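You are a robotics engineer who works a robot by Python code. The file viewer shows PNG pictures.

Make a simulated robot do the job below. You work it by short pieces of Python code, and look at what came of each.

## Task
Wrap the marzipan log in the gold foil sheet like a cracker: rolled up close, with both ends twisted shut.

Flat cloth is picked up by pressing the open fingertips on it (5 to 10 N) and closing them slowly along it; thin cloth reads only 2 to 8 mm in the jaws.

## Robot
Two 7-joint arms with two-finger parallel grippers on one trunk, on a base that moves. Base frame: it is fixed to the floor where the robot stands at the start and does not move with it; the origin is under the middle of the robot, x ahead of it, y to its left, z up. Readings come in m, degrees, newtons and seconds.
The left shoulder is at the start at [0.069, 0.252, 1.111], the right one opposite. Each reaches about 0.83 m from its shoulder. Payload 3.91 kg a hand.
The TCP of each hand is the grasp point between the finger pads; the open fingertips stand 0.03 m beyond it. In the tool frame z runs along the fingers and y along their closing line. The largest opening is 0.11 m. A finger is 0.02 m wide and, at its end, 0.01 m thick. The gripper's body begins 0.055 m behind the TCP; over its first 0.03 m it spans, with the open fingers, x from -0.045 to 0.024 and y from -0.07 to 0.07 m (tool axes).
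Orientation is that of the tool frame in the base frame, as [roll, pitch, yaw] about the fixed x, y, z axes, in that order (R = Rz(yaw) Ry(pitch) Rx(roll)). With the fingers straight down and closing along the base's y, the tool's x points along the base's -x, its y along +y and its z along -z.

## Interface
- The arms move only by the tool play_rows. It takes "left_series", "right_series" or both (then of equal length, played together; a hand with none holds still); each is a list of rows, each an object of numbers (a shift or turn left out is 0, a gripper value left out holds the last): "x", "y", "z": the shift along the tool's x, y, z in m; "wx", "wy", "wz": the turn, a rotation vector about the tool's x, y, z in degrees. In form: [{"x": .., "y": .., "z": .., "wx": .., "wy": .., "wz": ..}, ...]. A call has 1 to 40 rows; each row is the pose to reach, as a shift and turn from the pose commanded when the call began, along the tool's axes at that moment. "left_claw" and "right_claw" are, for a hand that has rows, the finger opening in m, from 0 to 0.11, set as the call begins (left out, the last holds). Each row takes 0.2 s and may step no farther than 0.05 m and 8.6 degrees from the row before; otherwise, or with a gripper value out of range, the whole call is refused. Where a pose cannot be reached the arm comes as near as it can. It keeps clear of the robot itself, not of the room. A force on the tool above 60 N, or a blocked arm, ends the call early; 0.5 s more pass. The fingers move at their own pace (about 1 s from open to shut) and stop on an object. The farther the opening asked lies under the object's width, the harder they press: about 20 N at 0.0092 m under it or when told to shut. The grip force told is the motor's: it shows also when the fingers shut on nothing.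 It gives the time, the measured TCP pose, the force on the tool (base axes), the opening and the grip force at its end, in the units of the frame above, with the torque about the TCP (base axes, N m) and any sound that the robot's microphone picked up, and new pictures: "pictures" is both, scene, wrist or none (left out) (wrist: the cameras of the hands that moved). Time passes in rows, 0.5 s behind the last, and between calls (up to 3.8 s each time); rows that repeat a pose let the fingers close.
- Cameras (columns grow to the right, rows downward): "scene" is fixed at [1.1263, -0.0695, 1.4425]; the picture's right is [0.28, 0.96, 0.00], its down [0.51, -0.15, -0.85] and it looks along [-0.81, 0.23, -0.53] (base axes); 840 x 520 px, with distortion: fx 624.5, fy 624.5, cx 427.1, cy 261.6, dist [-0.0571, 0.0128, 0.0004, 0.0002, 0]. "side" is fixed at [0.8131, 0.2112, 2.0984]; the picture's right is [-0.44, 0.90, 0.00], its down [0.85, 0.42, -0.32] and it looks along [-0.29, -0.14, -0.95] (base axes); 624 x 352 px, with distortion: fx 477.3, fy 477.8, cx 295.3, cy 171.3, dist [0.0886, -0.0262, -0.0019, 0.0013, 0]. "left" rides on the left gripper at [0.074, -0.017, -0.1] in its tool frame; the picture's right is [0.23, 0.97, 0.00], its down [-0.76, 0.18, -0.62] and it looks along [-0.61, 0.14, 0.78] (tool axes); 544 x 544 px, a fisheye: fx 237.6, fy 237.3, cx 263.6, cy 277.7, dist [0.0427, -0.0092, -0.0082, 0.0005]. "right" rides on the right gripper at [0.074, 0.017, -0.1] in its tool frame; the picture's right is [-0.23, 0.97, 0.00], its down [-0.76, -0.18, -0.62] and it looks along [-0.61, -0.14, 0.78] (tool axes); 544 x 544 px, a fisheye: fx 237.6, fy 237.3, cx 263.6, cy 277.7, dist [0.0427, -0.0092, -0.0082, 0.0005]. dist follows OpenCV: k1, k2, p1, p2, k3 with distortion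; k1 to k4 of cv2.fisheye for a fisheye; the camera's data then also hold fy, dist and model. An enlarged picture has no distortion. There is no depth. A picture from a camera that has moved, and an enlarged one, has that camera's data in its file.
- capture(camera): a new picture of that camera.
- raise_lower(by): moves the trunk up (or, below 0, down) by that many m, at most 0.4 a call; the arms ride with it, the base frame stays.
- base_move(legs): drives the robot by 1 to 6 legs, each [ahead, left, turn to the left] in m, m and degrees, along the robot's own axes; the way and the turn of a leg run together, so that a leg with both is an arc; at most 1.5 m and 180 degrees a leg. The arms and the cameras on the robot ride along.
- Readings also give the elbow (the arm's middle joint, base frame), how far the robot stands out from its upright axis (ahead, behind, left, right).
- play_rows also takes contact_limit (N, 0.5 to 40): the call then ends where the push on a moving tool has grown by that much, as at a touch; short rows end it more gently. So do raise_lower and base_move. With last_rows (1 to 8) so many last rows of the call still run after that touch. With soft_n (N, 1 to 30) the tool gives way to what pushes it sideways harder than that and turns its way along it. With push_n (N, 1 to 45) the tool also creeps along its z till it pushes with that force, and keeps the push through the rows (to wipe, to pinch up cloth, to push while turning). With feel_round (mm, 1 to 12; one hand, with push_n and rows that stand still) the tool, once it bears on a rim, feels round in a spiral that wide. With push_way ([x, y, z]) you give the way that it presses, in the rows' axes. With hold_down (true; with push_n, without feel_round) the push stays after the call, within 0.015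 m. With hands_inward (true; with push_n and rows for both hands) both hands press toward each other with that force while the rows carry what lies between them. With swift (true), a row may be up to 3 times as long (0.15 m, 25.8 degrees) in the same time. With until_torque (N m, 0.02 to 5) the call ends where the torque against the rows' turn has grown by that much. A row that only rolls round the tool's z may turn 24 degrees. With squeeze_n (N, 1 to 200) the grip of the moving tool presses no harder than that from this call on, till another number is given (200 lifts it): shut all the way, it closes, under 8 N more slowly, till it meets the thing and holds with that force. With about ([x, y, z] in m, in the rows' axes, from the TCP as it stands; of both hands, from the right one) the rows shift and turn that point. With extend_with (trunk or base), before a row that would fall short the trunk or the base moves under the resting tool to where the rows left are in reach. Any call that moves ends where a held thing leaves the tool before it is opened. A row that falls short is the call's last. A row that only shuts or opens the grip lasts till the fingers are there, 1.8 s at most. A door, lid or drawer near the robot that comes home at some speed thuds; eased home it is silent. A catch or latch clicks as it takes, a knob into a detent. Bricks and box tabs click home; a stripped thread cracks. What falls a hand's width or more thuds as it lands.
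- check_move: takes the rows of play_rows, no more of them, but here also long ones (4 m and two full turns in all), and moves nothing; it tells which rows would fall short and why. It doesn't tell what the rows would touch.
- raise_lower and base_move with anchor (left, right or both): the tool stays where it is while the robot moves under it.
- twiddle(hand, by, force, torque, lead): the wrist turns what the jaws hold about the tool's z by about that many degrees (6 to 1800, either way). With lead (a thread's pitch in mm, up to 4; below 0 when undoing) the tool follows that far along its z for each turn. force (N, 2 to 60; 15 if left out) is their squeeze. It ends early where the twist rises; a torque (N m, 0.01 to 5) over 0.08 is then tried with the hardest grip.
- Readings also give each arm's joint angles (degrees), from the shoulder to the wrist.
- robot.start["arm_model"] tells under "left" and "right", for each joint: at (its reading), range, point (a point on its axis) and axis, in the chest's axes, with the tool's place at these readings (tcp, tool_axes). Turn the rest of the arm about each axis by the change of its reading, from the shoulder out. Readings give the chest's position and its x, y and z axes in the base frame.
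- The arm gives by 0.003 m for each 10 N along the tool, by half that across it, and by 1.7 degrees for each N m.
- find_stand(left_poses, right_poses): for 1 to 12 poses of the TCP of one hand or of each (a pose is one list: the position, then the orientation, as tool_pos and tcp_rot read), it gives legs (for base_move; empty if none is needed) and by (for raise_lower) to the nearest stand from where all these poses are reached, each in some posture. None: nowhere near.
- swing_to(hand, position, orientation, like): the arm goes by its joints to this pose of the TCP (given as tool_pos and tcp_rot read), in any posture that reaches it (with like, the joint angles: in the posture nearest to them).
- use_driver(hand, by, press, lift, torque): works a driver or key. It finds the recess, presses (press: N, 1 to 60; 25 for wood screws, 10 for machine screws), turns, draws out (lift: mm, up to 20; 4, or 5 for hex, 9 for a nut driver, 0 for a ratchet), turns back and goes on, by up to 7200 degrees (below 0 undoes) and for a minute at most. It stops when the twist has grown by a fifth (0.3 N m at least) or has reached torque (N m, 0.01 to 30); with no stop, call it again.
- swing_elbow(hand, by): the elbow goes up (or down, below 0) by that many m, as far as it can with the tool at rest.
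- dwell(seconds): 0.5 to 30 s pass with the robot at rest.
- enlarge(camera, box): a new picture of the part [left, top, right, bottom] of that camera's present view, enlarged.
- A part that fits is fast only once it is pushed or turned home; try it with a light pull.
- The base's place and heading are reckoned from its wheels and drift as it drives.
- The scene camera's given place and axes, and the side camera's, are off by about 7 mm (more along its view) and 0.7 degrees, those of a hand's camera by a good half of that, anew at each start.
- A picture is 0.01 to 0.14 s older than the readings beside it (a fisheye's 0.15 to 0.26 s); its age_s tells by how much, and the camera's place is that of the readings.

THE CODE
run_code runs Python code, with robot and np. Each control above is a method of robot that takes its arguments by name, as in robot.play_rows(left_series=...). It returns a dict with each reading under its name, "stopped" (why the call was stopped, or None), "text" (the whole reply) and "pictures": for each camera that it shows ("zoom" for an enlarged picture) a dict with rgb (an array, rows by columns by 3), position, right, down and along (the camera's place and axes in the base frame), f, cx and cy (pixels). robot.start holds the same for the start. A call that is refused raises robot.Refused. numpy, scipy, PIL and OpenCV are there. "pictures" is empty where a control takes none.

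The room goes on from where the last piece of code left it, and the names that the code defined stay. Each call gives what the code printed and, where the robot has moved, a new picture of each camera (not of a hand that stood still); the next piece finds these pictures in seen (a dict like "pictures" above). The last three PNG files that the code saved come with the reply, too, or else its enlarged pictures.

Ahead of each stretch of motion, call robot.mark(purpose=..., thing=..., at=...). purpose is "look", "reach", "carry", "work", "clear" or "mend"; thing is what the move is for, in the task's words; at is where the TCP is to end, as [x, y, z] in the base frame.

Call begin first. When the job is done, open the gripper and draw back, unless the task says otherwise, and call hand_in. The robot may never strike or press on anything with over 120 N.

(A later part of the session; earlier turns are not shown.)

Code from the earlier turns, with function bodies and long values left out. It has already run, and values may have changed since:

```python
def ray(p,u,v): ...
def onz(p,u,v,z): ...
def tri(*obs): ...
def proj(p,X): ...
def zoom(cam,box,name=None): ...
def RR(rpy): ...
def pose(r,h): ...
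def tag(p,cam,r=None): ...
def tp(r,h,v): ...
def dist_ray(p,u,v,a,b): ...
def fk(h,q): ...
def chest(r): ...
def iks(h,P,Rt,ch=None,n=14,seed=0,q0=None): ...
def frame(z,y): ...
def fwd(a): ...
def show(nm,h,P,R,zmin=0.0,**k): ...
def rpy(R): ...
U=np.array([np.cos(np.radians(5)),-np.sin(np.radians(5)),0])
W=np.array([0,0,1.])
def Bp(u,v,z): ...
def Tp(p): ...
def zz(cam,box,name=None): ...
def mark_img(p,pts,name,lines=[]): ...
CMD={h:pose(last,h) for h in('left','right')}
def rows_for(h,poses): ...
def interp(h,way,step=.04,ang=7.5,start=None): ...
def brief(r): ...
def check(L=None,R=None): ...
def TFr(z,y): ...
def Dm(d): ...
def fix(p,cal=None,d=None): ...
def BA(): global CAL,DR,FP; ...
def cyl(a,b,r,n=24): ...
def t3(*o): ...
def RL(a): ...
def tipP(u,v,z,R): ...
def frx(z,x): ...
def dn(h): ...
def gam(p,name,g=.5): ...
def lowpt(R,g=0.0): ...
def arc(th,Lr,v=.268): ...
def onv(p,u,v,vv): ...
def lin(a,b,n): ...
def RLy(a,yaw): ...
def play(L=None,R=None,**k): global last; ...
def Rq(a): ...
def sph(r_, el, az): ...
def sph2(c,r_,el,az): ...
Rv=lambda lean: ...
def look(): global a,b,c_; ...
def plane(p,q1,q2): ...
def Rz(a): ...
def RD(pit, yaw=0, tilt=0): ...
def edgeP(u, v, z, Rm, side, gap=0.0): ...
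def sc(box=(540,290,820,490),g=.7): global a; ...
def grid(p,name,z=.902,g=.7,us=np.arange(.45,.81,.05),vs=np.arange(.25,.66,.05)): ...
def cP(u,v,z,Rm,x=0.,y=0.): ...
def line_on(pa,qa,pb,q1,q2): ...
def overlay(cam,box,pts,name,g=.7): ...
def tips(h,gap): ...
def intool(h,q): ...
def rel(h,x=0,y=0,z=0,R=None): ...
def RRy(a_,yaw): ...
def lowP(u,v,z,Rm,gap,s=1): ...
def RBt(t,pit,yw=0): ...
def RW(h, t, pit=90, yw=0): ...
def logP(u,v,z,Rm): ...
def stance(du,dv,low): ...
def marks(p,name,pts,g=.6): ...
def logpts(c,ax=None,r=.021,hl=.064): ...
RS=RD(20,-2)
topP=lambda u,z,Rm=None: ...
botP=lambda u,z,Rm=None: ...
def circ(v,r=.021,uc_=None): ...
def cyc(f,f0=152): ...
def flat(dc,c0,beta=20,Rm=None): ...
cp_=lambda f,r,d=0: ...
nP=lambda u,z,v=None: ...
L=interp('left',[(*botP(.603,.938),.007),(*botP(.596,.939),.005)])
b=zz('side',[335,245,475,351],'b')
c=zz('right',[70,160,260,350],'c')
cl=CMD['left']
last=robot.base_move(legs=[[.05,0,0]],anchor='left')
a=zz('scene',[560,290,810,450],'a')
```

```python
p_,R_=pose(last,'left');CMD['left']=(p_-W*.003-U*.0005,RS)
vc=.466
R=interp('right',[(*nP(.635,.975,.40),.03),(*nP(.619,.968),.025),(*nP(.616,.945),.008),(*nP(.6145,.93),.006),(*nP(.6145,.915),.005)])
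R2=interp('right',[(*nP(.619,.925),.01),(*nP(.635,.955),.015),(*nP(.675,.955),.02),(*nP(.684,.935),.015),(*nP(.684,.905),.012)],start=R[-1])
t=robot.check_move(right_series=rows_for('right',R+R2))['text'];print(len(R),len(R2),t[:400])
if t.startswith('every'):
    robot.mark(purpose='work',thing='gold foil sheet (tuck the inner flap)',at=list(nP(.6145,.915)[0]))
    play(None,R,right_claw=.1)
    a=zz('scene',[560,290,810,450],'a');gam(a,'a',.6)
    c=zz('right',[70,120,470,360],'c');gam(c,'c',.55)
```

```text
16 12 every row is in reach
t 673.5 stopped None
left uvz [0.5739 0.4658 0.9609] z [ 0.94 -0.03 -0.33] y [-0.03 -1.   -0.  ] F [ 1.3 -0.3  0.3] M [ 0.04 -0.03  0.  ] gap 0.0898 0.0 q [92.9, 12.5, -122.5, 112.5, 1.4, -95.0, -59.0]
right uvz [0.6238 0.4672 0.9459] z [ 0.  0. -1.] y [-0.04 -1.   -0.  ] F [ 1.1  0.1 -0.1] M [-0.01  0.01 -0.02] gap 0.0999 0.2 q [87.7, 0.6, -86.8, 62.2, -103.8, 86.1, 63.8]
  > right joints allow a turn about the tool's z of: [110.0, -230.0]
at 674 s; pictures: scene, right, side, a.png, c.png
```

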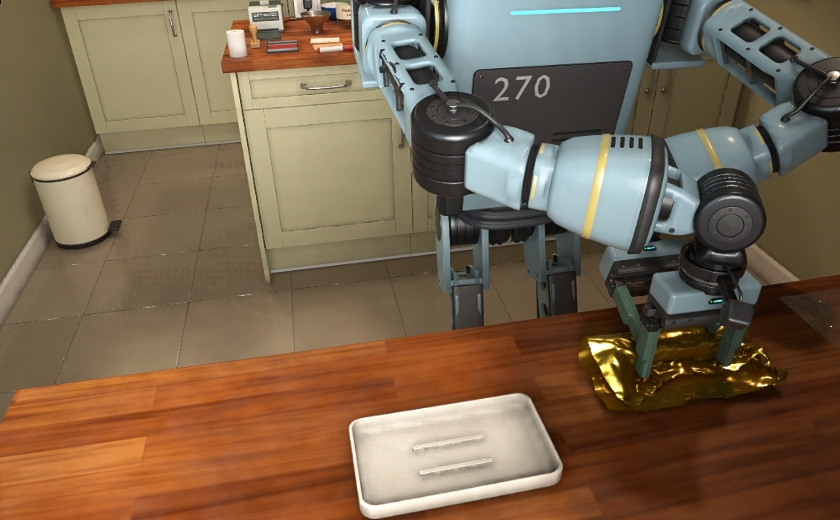

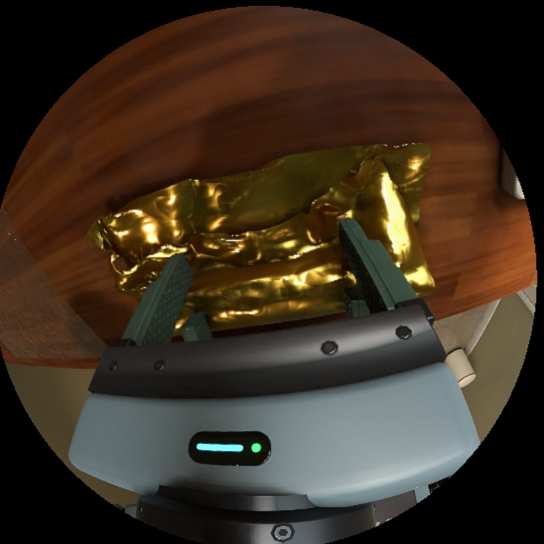

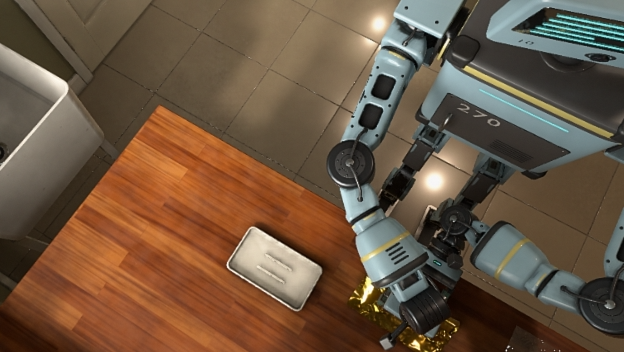

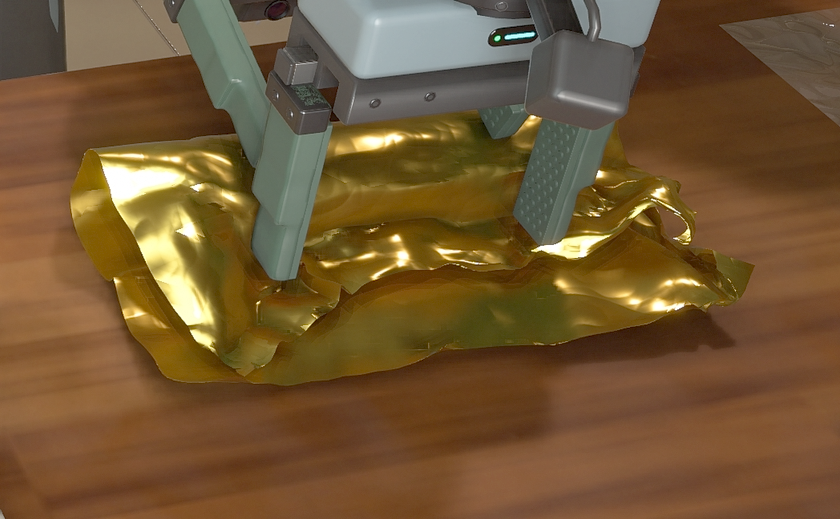

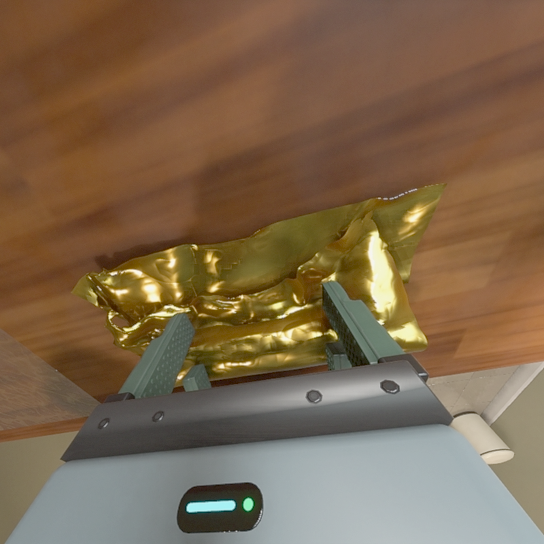

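```python
uc=.591;R9=RRy(90,-2)
robot.mark(purpose='reach',thing='marzipan log in its foil',at=list(tipP(uc,vc,.913,R9)[0]))
L=[CMD['left']]*2+interp('left',[(*botP(.59,.951),.012),(*botP(.555,.951),.018),(*topP(.54,.945),.015)])
R=interp('right',[(*nP(.619,.925),.008),(*nP(.62,.965),.018),(*tipP(uc,vc,.965,R9),.02),(*tipP(uc,vc,.913,R9),.01)],ang=8.2)
n=max(len(L),len(R))
t=robot.check_move(left_series=rows_for('left',L+[L[-1]]*(n-len(L))),right_series=rows_for('right',R+[R[-1]]*(n-len(R))))['text'];print(n,t[:400])
if t.startswith('every'):
    play(L,R[:5]+[R[4]]*0)
    R=R[5:]
    play(None,R,right_claw=.058)
    a=zz('scene',[560,290,810,450],'a');gam(a,'a',.6)
    c=zz('right',[110,20,400,340],'c');gam(c,'c',.55)
```

```text
22 every row is in reach
t 675.7 stopped None
left uvz [0.5061 0.4653 0.9493] z [ 0.94 -0.03 -0.33] y [-0.04 -1.   -0.  ] F [-0.1 -0.2 -0.6] M [0.02 0.02 0.  ] gap 0.0898 0.1 q [88.3, 10.0, -124.7, 120.0, -1.9, -107.0, -57.3]
right uvz [0.6288 0.4659 0.9974] z [ 0.  0. -1.] y [-0.04 -1.   -0.  ] F [ 0.1 -0.6  1.2] M [-0.02 -0.   -0.01] gap 0.1 0.0 q [92.1, 0.9, -84.4, 63.4, -101.1, 90.4, 64.0]
  > left joints allow a turn about the tool's z of: [150.0, -300.0]
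  > right joints allow a turn about the tool's z of: [110.0, -230.0]
t 679.5 stopped None
left uvz [0.5064 0.4654 0.9493] z [ 0.94 -0.03 -0.33] y [-0.03 -1.   -0.  ] F [0.7 0.6 0. ] M [-0.03 -0.01  0.  ] gap 0.0898 0.0 q [88.3, 10.0, -124.7, 120.0, -1.8, -107.0, -57.3]
right uvz [0.5917 0.4656 0.9429] z [-0. -0. -1.] y [-1.    0.03  0.  ] F [-0.   0.1  0.6] M [0.01 0.   0.03] gap 0.0579 0.0 q [83.6, 3.5, -82.6, 72.2, -109.3, 90.3, 159.4]
  > right joints allow a turn about the tool's z of: [10.0, -330.0]
at 679 s; pictures: scene, right, left, side, a.png, c.png
```

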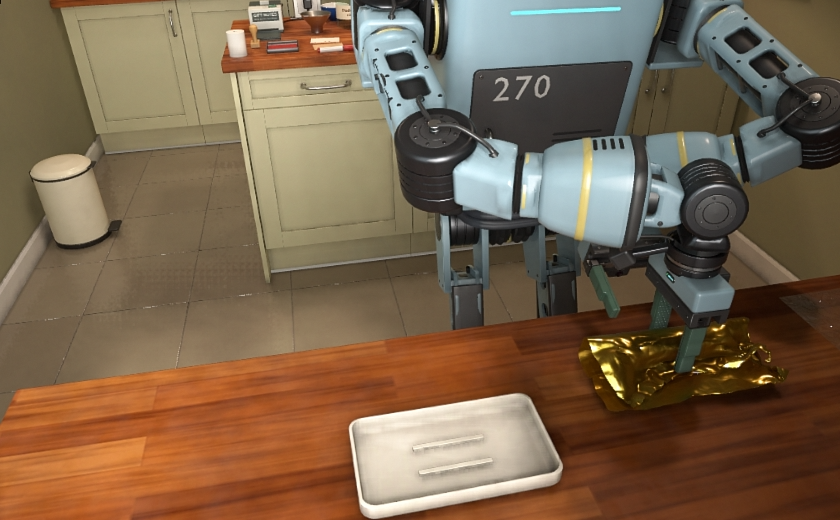

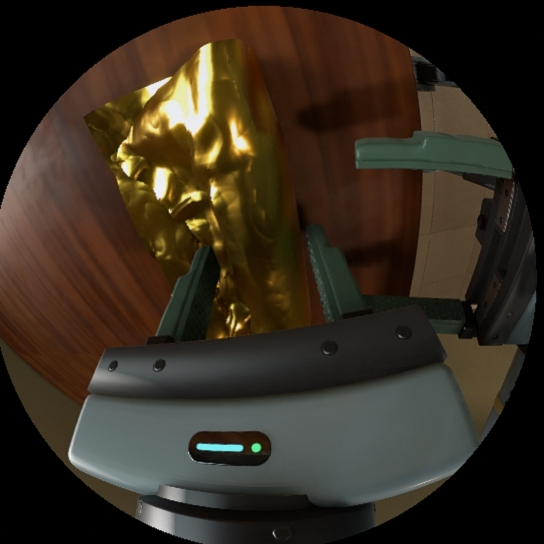

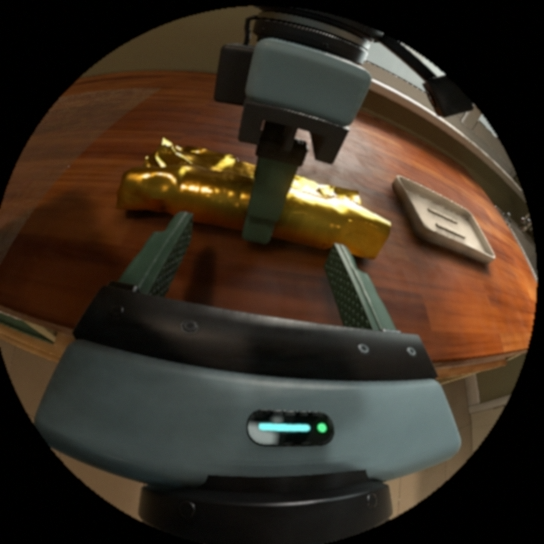

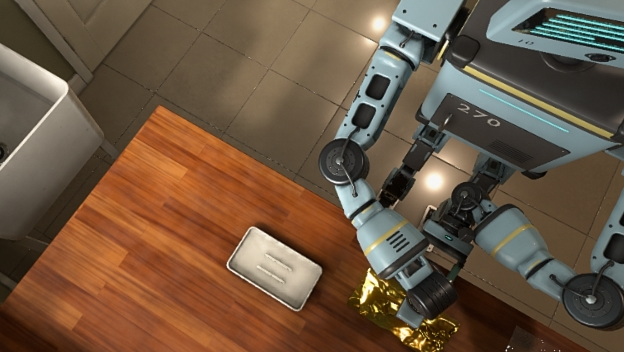

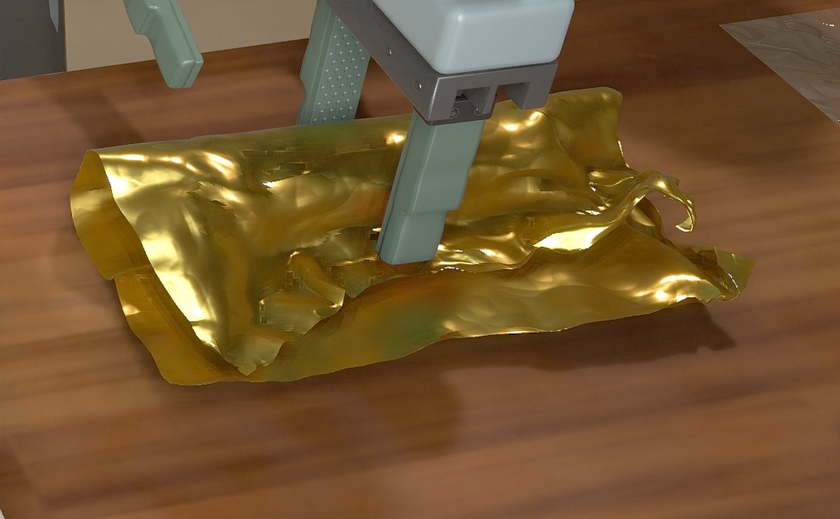

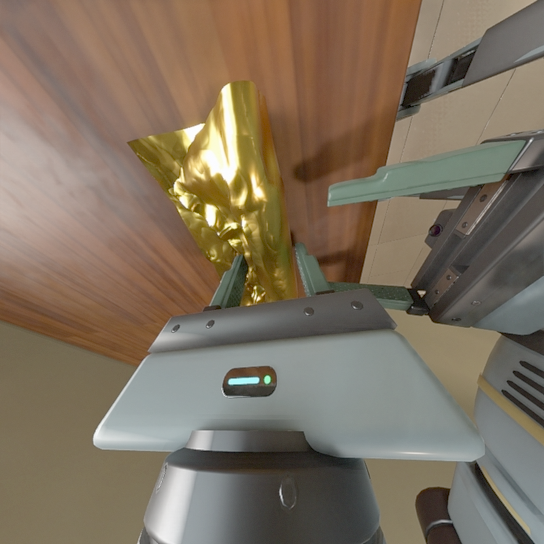

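```python
dlog=.021
RY=RLy(90,-2)
robot.mark(purpose='carry',thing='marzipan log in its foil (turn the loose flap towards me)',at=list(logP(.63,vc,.985,RY)[0]))
R=[CMD['right']]*4+interp('right',[(*logP(.60,vc,.955,R9),.012),(*logP(.655,vc,.995,R9),.02)])
n0=len(R)
for i in range(1,13):
    R.append(logP(.655+.008*np.sin(np.pi*i/12),vc,.995,Rz(15*i)@R9))
R+=interp('right',[(*logP(.63,vc,.985,RY),.015)],start=R[-1])
print(np.round(Rz(180)@R9-RY,3).max())
t=robot.check_move(right_series=rows_for('right',R))['text'];print(len(R),t[:400])
```

```text
-0.0
25 every row is in reach
at 679 s; pictures: scene, side
```

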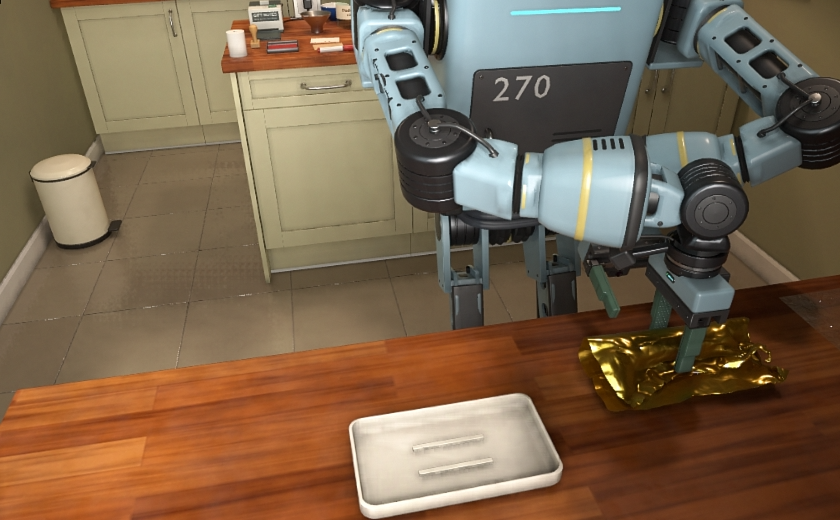

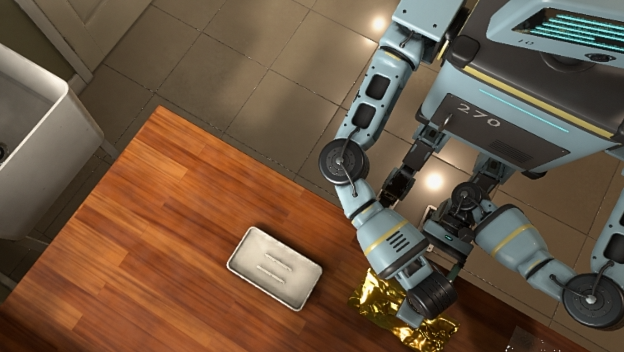

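```python
R=[CMD['right']]*4+interp('right',[(*logP(.595,vc,.945,R9),.008),(*logP(.66,vc,.995,R9),.02)])
R+=[logP(.66,vc,.995,Rz(15*i)@R9) for i in range(1,13)]
R+=interp('right',[(*logP(.63,vc,.985,RY),.015)],start=R[-1])
play(None,R,right_claw=0)
a=zz('scene',[580,270,830,430],'a');marks(a,'a',logpts(tp(last,'right',[0,0,dlog])))
b=zz('left',[60,20,480,300],'b');marks(b,'b',logpts(tp(last,'right',[0,0,dlog])))
```

```text
t 685.6 stopped None
left uvz [0.5071 0.4663 0.9489] z [ 0.94 -0.03 -0.33] y [-0.03 -1.   -0.  ] F [-0.   0.1 -0.1] M [-0.02 -0.02  0.01] gap 0.0898 0.1 q [88.3, 10.0, -124.7, 120.0, -1.9, -107.0, -57.3]
right uvz [0.6315 0.4658 1.0085] z [ 0.   -0.01 -1.  ] y [ 1.   -0.04  0.  ] F [-0.6  0.2 -2.9] M [ 0.02  0.01 -0.01] gap 0.0446 19.5 q [94.9, 0.9, -86.9, 63.2, -97.7, 89.6, -25.6]
  > right joints allow a turn about the tool's z of: [200.0, -140.0]
at 686 s; pictures: scene, right, side, a.png, b.png
```

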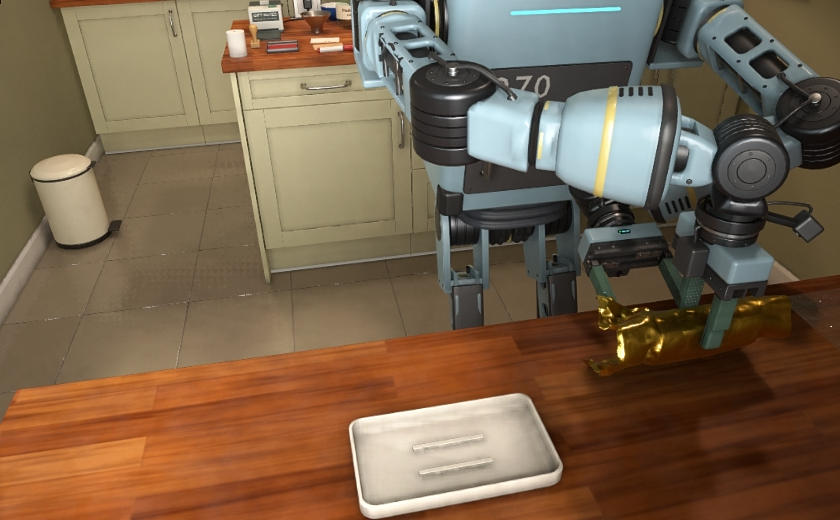

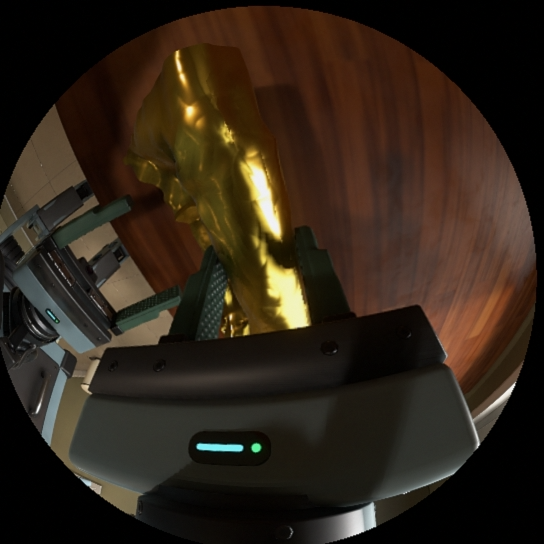

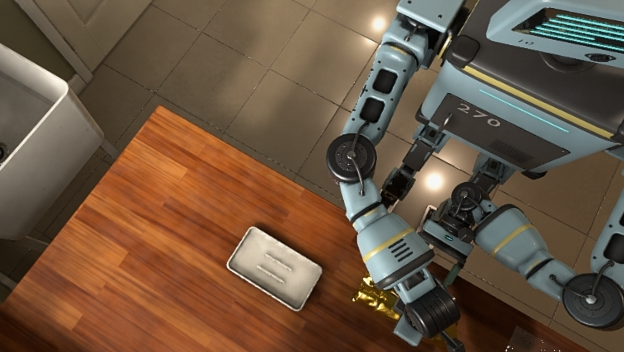

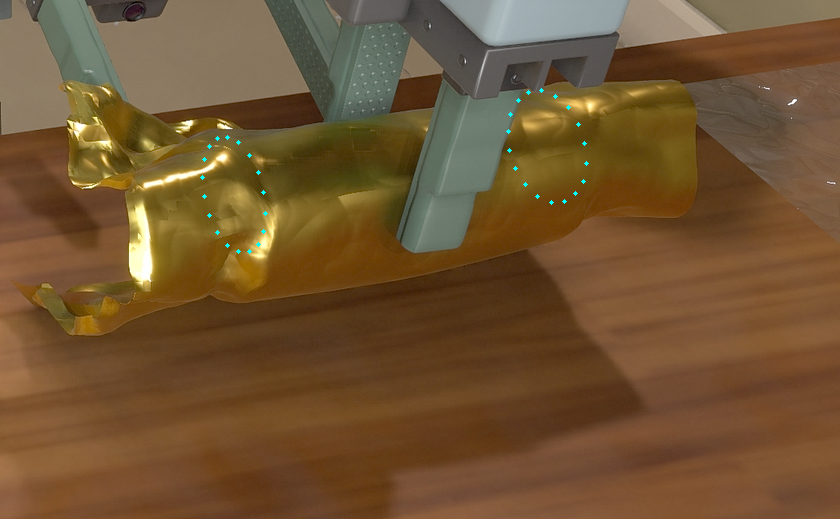

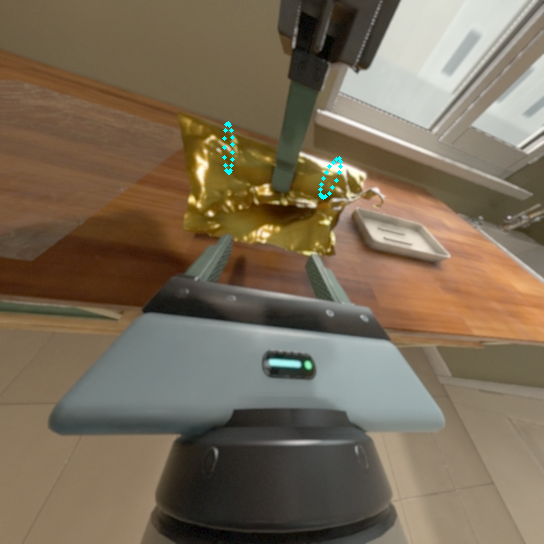

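```python
b=zz('left',[150,70,400,250],'b');gam(b,'b',.6)
c=zz('right',[100,30,330,340],'c');gam(c,'c',.45)
r=robot.capture(camera='left');gam(r['pictures']['left'],'a',.7)
```

```text
at 686 s; pictures: b.png, c.png, a.png
```

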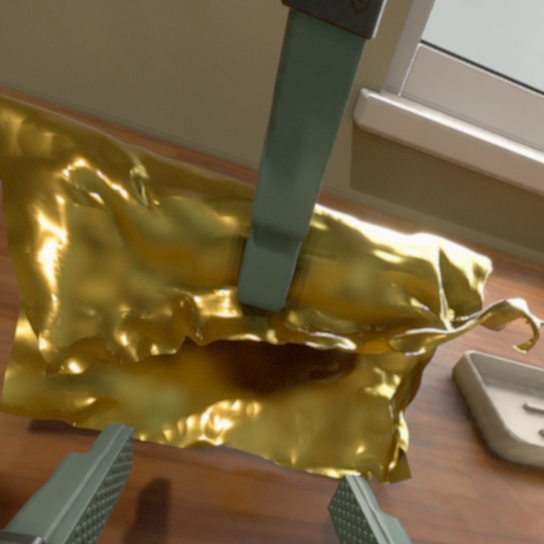

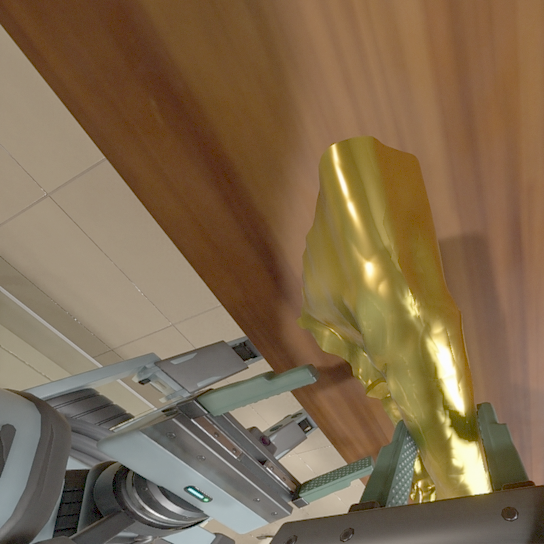

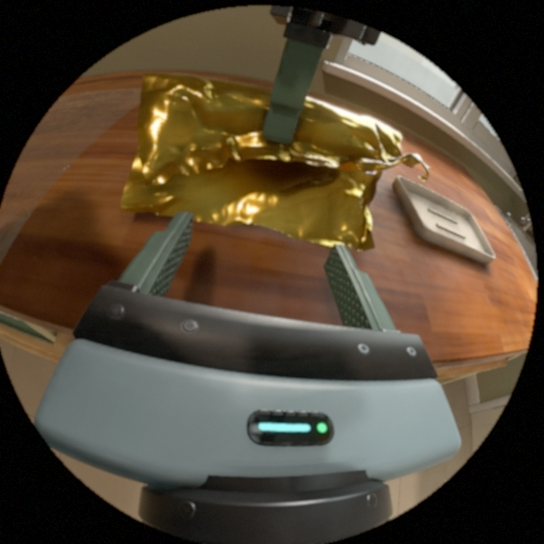

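```python
print('D',t3((a,18,284),(b,410,479)))
print('D2',t3((a,100,335),(b,392,420)))
for q in [(0,412),(140,440),(260,455),(360,475)]:
    print(q,[Tp(onz(fix(b),*q,z)).round(3).tolist() for z in(.91,.92,.93)])
print('inner spike',t3((a,68,84),(b,520,348)))
```

```text
D (array([0.5785, 0.3523, 0.9087]), [0.0008, 0.0008])
D2 (array([0.6205, 0.3632, 0.9178]), [0.0029, 0.0029])
(0, 412) [[0.57, 0.582, 0.91], [0.561, 0.575, 0.92], [0.551, 0.567, 0.93]]
(140, 440) [[0.569, 0.513, 0.91], [0.559, 0.511, 0.92], [0.549, 0.509, 0.93]]
(260, 455) [[0.574, 0.448, 0.91], [0.564, 0.451, 0.92], [0.554, 0.453, 0.93]]
(360, 475) [[0.572, 0.387, 0.91], [0.563, 0.394, 0.92], [0.553, 0.401, 0.93]]
inner spike (array([0.5677, 0.3674, 0.9965]), [0.0012, 0.0012])
at 686 s; pictures: none, as the robot has not moved
```

```python
uc=.625
robot.mark(purpose='carry',thing='marzipan log in its foil (flap onto the left fingers)',at=list(logP(uc,vc,.9225,RY)[0]))
R=interp('right',[(*logP(.625,vc,1.015,RY),.012)]);R+=[R[-1]]*3
R+=interp('right',[(*logP(.614,vc,1.013,RY),.006)],start=R[-1]);R+=[R[-1]]*1
L=interp('left',[(*topP(.545,.9235),.01),(*topP(uc-.037,.9235),.009)])
print(len(R),len(L))
R+=interp('right',[(*logP(.628,vc,.965,RY),.012),(*logP(uc,vc,.9225,RY),.008)],start=R[-1])
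n=max(len(L),len(R))
t=robot.check_move(left_series=rows_for('left',L+[L[-1]]*(n-len(L))),right_series=rows_for('right',R+[R[-1]]*(n-len(R))))['text'];print(n,t[:400])
if t.startswith('every'):
    play(L,R)
    a=zz('scene',[580,280,830,440],'a');marks(a,'a',logpts(tp(last,'right',[0,0,dlog])))
    c=zz('right',[100,30,330,340],'c');gam(c,'c',.45)
```

```text
9 8
20 every row is in reach
t 690.4 stopped None
left uvz [0.5563 0.4683 0.9303] z [ 0.94 -0.03 -0.33] y [-0.03 -1.   -0.  ] F [-0.2  0.5 -0.1] M [-0.03  0.02  0.  ] gap 0.0898 0.1 q [89.0, 10.9, -125.4, 111.0, -1.8, -96.9, -56.4]
right uvz [0.6252 0.4662 0.9436] z [ 0.   -0.01 -1.  ] y [ 1.   -0.04  0.  ] F [-0.8 -0.5 -1.5] M [ 0.05 -0.01 -0.01] gap 0.0446 20.7 q [89.5, 0.3, -90.1, 61.6, -101.0, 84.1, -25.9]
  > left joints allow a turn about the tool's z of: [140.0, -300.0]
  > right joints allow a turn about the tool's z of: [200.0, -140.0]
at 690 s; pictures: scene, right, left, side, a.png, c.png
```

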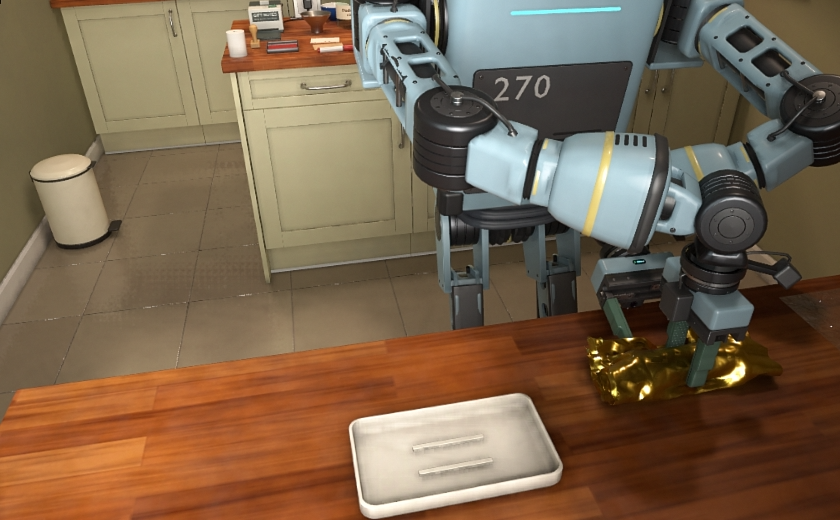

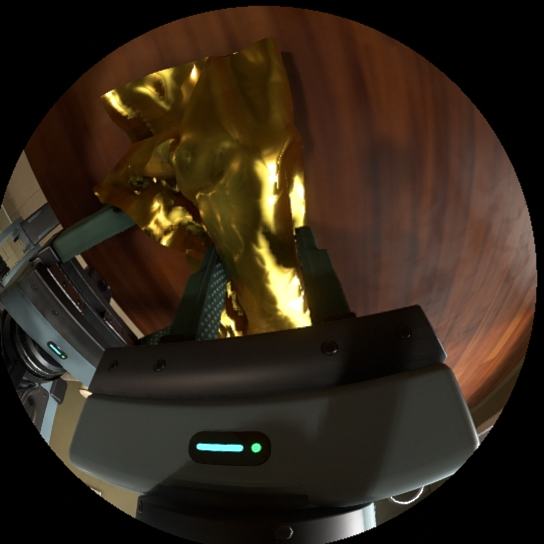

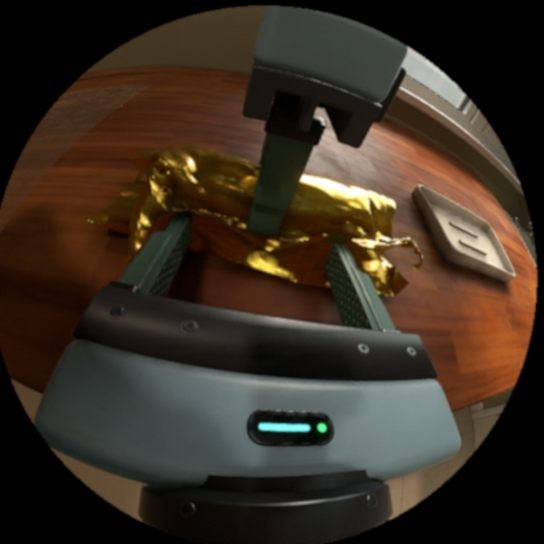

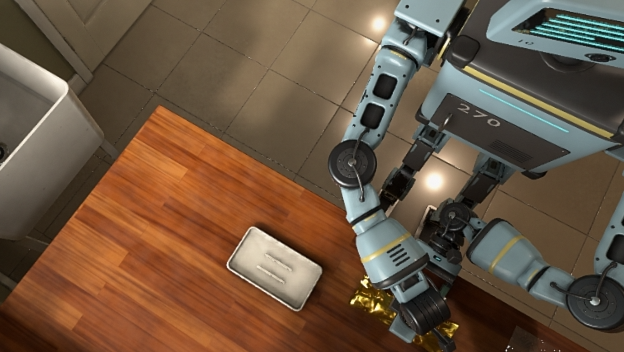

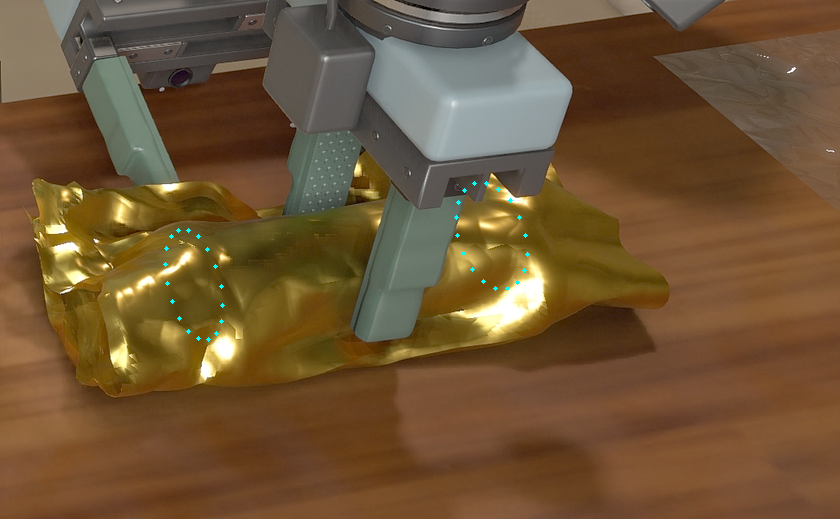

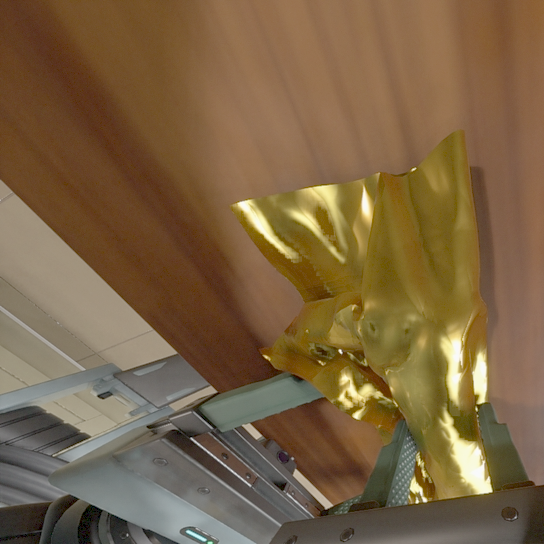

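```python
b=zz('left',[75,130,300,300],'b');gam(b,'b',.5)
b2=zz('left',[220,160,440,320],'a');gam(b2,'a',.5)
c=zz('right',[80,30,320,270],'c');gam(c,'c',.45)
```

```text
at 690 s; pictures: b.png, a.png, c.png
```

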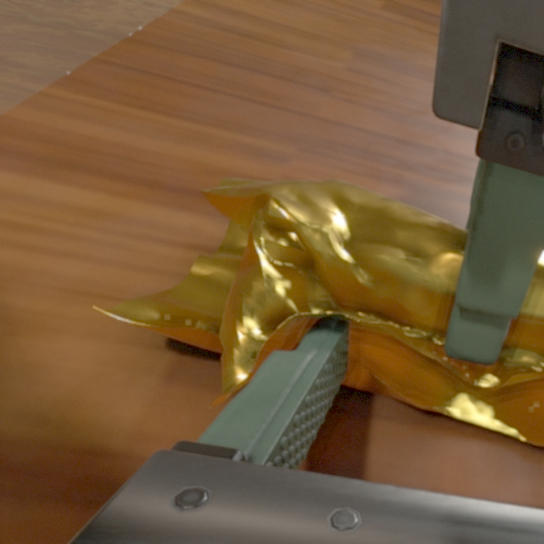

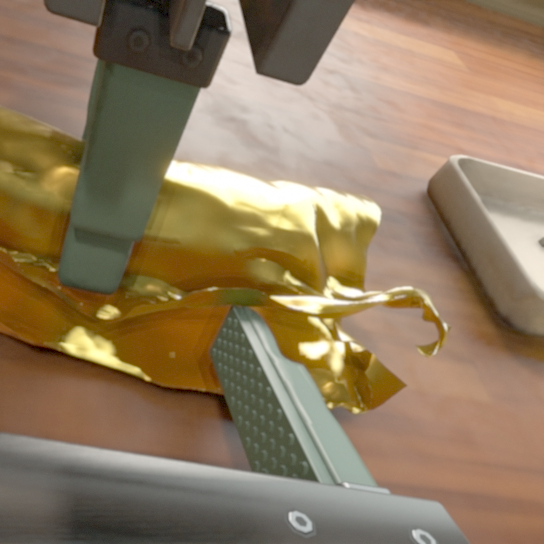

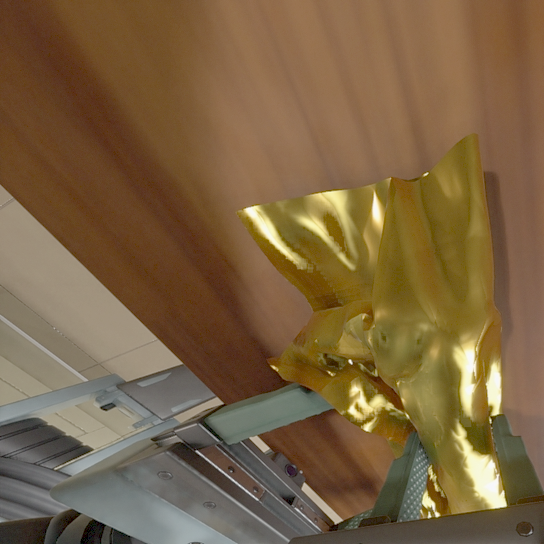

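```python
robot.mark(purpose='work',thing='gold foil sheet (wipe its short flap under the log)',at=list(topP(uc-.008,.936)[0]))
H0,H1=.943,.957
L=interp('left',[(*topP(.547,.932),.014),(*topP(.546,.985),.02),(*botP(uc-.03,H0+.024),.02)])
R=[CMD['right']]*3+interp('right',[(*logP(uc,vc,H0,RY),.007)]);R+=[R[-1]]*(len(L)-len(R))
seq=[(botP,140),(botP,125),(botP,110),(None,110),(None,110),(topP,110),(topP,95),(topP,80),(topP,65),(topP,50),(topP,35),(topP,20)]
for i,(fn,f) in enumerate(seq):
    H=H0+(H1-H0)*min(1,(i+1)/8);rr=.0225
    u_,z_=uc-rr*np.sin(np.radians(f)),H-rr*np.cos(np.radians(f))
    if fn is None: L.append(cP(u_,vc,z_,RS,-.0033 if i==3 else .0033,0))
    else: L.append(fn(u_,z_))
    R.append(logP(uc,vc,H,RY))
t=robot.check_move(left_series=rows_for('left',L),right_series=rows_for('right',R))['text'];print(len(L),len(R),t[:400])
if t.startswith('every'):
    play(L,R)
    print(Tp(tp(last,'left',[.01,0,.03])),Tp(tp(last,'right',[0,0,dlog])))
    a=zz('scene',[570,280,820,440],'a');marks(a,'a',logpts(tp(last,'right',[0,0,dlog])))
    b=zz('left',[75,100,440,320],'b');gam(b,'b',.5)
    c=zz('right',[80,30,320,270],'c');gam(c,'c',.45)
```

```text
21 21 every row is in reach
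t 695.1 stopped None
left uvz [0.5819 0.4666 0.9415] z [ 0.94 -0.03 -0.33] y [-0.04 -1.   -0.  ] F [-5.6 -0.7  1.3] M [0.01 0.01 0.11] gap 0.0894 0.1 q [90.7, 12.0, -123.3, 108.6, -0.3, -92.6, -58.3]
right uvz [0.627  0.4657 0.9796] z [ 0.01 -0.   -1.  ] y [ 1.   -0.04  0.01] F [ 5.1 -0.3 -1.7] M [-0.   -0.22 -0.08] gap 0.0446 19.7 q [92.5, 1.0, -88.5, 63.3, -99.2, 86.9, -25.4]
  > left joints allow a turn about the tool's z of: [140.0, -300.0]
  > right joints allow a turn about the tool's z of: [200.0, -140.0]
[0.6135 0.4655 0.9409] [0.6271 0.4657 0.9586]
at 695 s; pictures: scene, right, left, side, a.png, b.png, c.png
```

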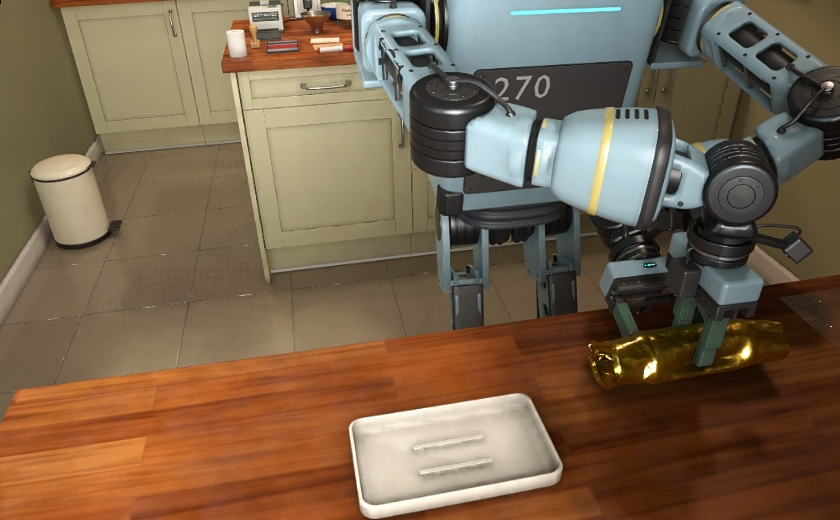

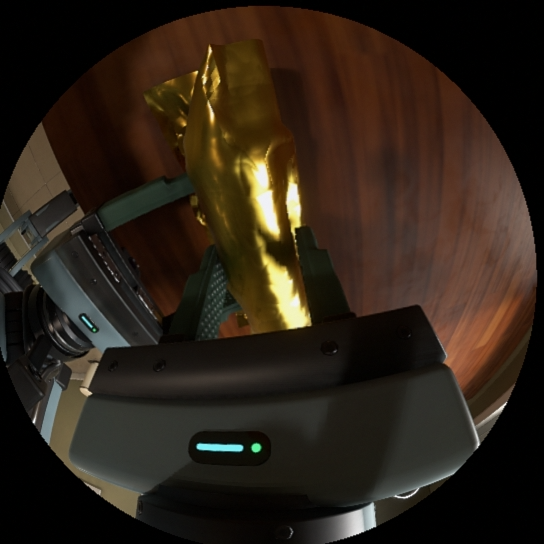

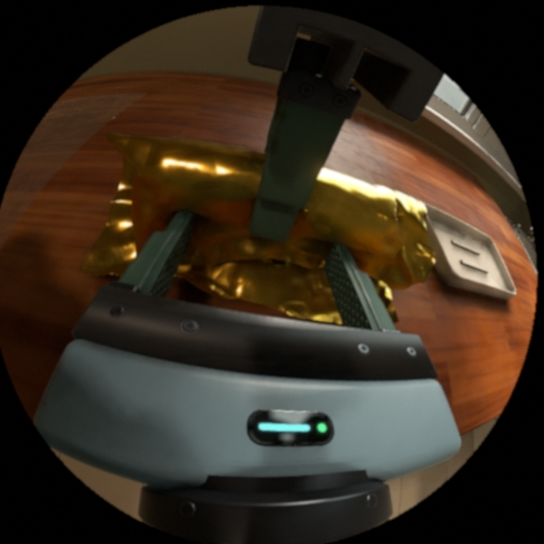

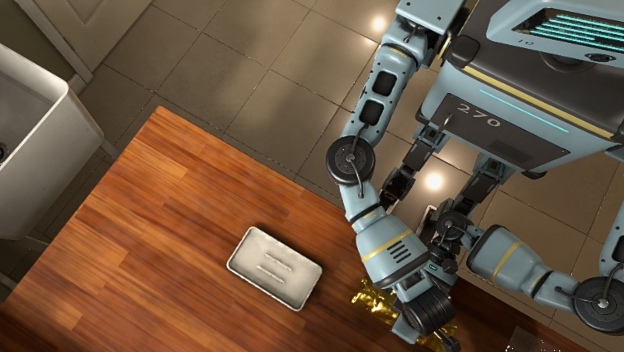

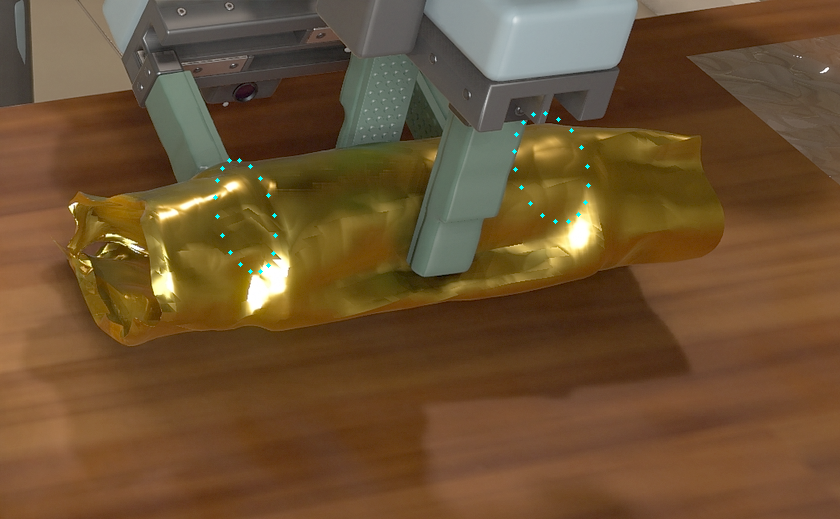

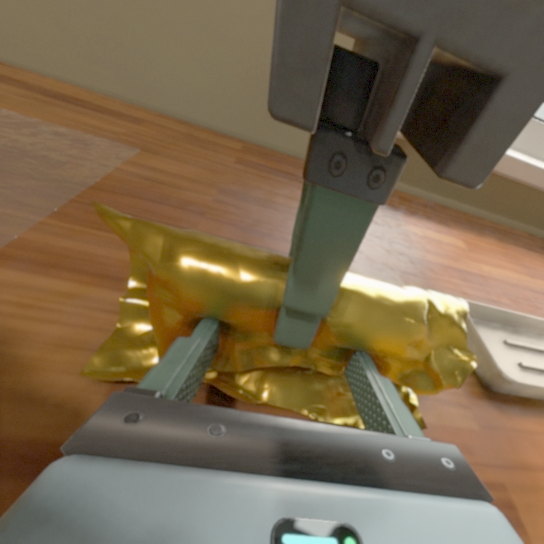

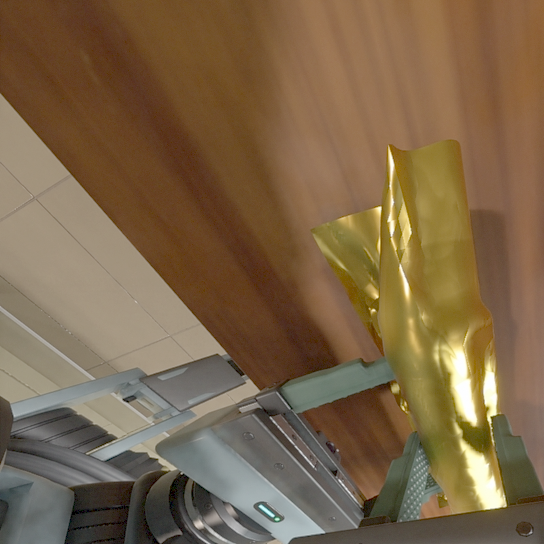

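```python
print('C',t3((b,82,373),(c,311,231)))
for q in [(140,382),(215,388),(270,408),(340,424),(425,430)]:
    print(q,[Tp(onz(fix(b),*q,z)).round(3).tolist() for z in(.902,.912)])
for q in [(230,372),(290,375),(340,378)]:
    print('in',q,[Tp(onz(fix(b),*q,z)).round(3).tolist() for z in(.915,.925,.935)])
b2=zz('left',[170,200,400,335],'b');gam(b2,'b',.45)
a2=zz('scene',[575,325,665,400],'a');gam(a2,'a',.5)
```

```text
C (array([0.5818, 0.5858, 0.9073]), [0.0021, 0.0021])
(140, 382) [[0.584, 0.554, 0.902], [0.579, 0.549, 0.912]]
(215, 388) [[0.588, 0.508, 0.902], [0.582, 0.506, 0.912]]
(270, 408) [[0.578, 0.469, 0.902], [0.573, 0.47, 0.912]]
(340, 424) [[0.573, 0.419, 0.902], [0.568, 0.423, 0.912]]
(425, 430) [[0.577, 0.349, 0.902], [0.572, 0.358, 0.912]]
in (230, 372) [[0.594, 0.499, 0.915], [0.587, 0.498, 0.925], [0.581, 0.496, 0.935]]
in (290, 375) [[0.599, 0.459, 0.915], [0.592, 0.461, 0.925], [0.585, 0.463, 0.935]]
in (340, 378) [[0.603, 0.421, 0.915], [0.596, 0.426, 0.925], [0.588, 0.431, 0.935]]
at 695 s; pictures: b.png, a.png
```

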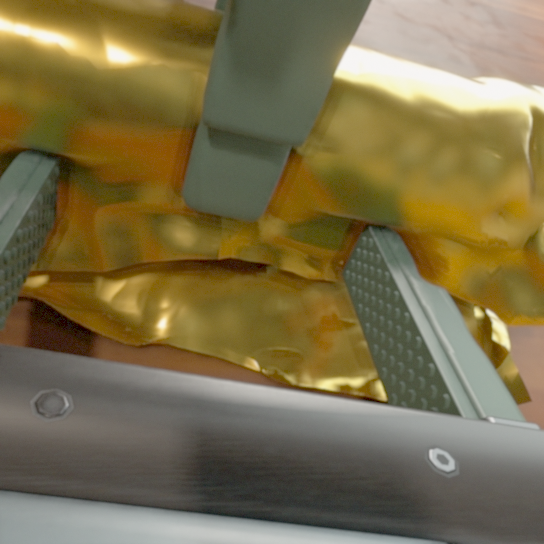

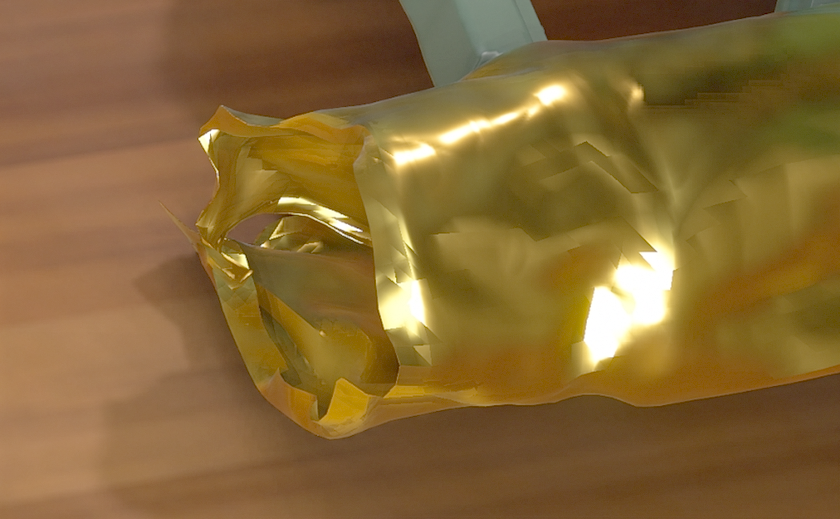

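```python
robot.mark(purpose='work',thing='gold foil sheet (draw the long flap out snug under the log)',at=list(botP(.603,.897)[0]))
L=interp('left',[(*topP(.616,.933),.005),(*topP(.632,.9305),.006),(*topP(.628,.9255),.006),(*botP(.606,.906),.008),(*botP(.604,.897),.005)])
R=[CMD['right']]*len(L)
R+=interp('right',[(*logP(uc+.022,vc,.955,RY),.005)])
t=robot.check_move(left_series=rows_for('left',L+[L[-1]]*(len(R)-len(L))),right_series=rows_for('right',R))['text'];print(len(L),len(R),t[:400])
if t.startswith('every'):
    play(L,R)
    print(Tp(tp(last,'left',[-.01,0,.03])),Tp(tp(last,'right',[0,0,dlog])))
    a=zz('scene',[570,280,830,445],'a');marks(a,'a',logpts(tp(last,'right',[0,0,dlog])))
    b=zz('left',[75,80,440,300],'b');gam(b,'b',.5)
    c=zz('right',[80,30,320,270],'c');gam(c,'c',.45)
```

```text
10 15 every row is in reach
t 698.4 stopped None
left uvz [0.5789 0.4674 0.922 ] z [ 0.94 -0.03 -0.34] y [-0.04 -1.   -0.  ] F [2.1 2.7 7.6] M [ 0.01  0.35 -0.13] gap 0.0901 0.1 q [88.4, 11.6, -123.9, 106.6, -2.0, -91.9, -57.7]
right uvz [0.6476 0.4646 0.9758] z [-0.01 -0.   -1.  ] y [ 1.   -0.03 -0.01] F [-0.1 -0.5 -2.2] M [-0.02  0.04 -0.03] gap 0.0446 19.8 q [92.6, -1.7, -88.3, 55.4, -98.6, 86.5, -30.8]
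  > left joints allow a turn about the tool's z of: [140.0, -300.0]
  > right joints allow a turn about the tool's z of: [200.0, -140.0]
[0.6037 0.4666 0.9025] [0.6475 0.4646 0.9548]
at 698 s; pictures: scene, right, left, side, a.png, b.png, c.png
```

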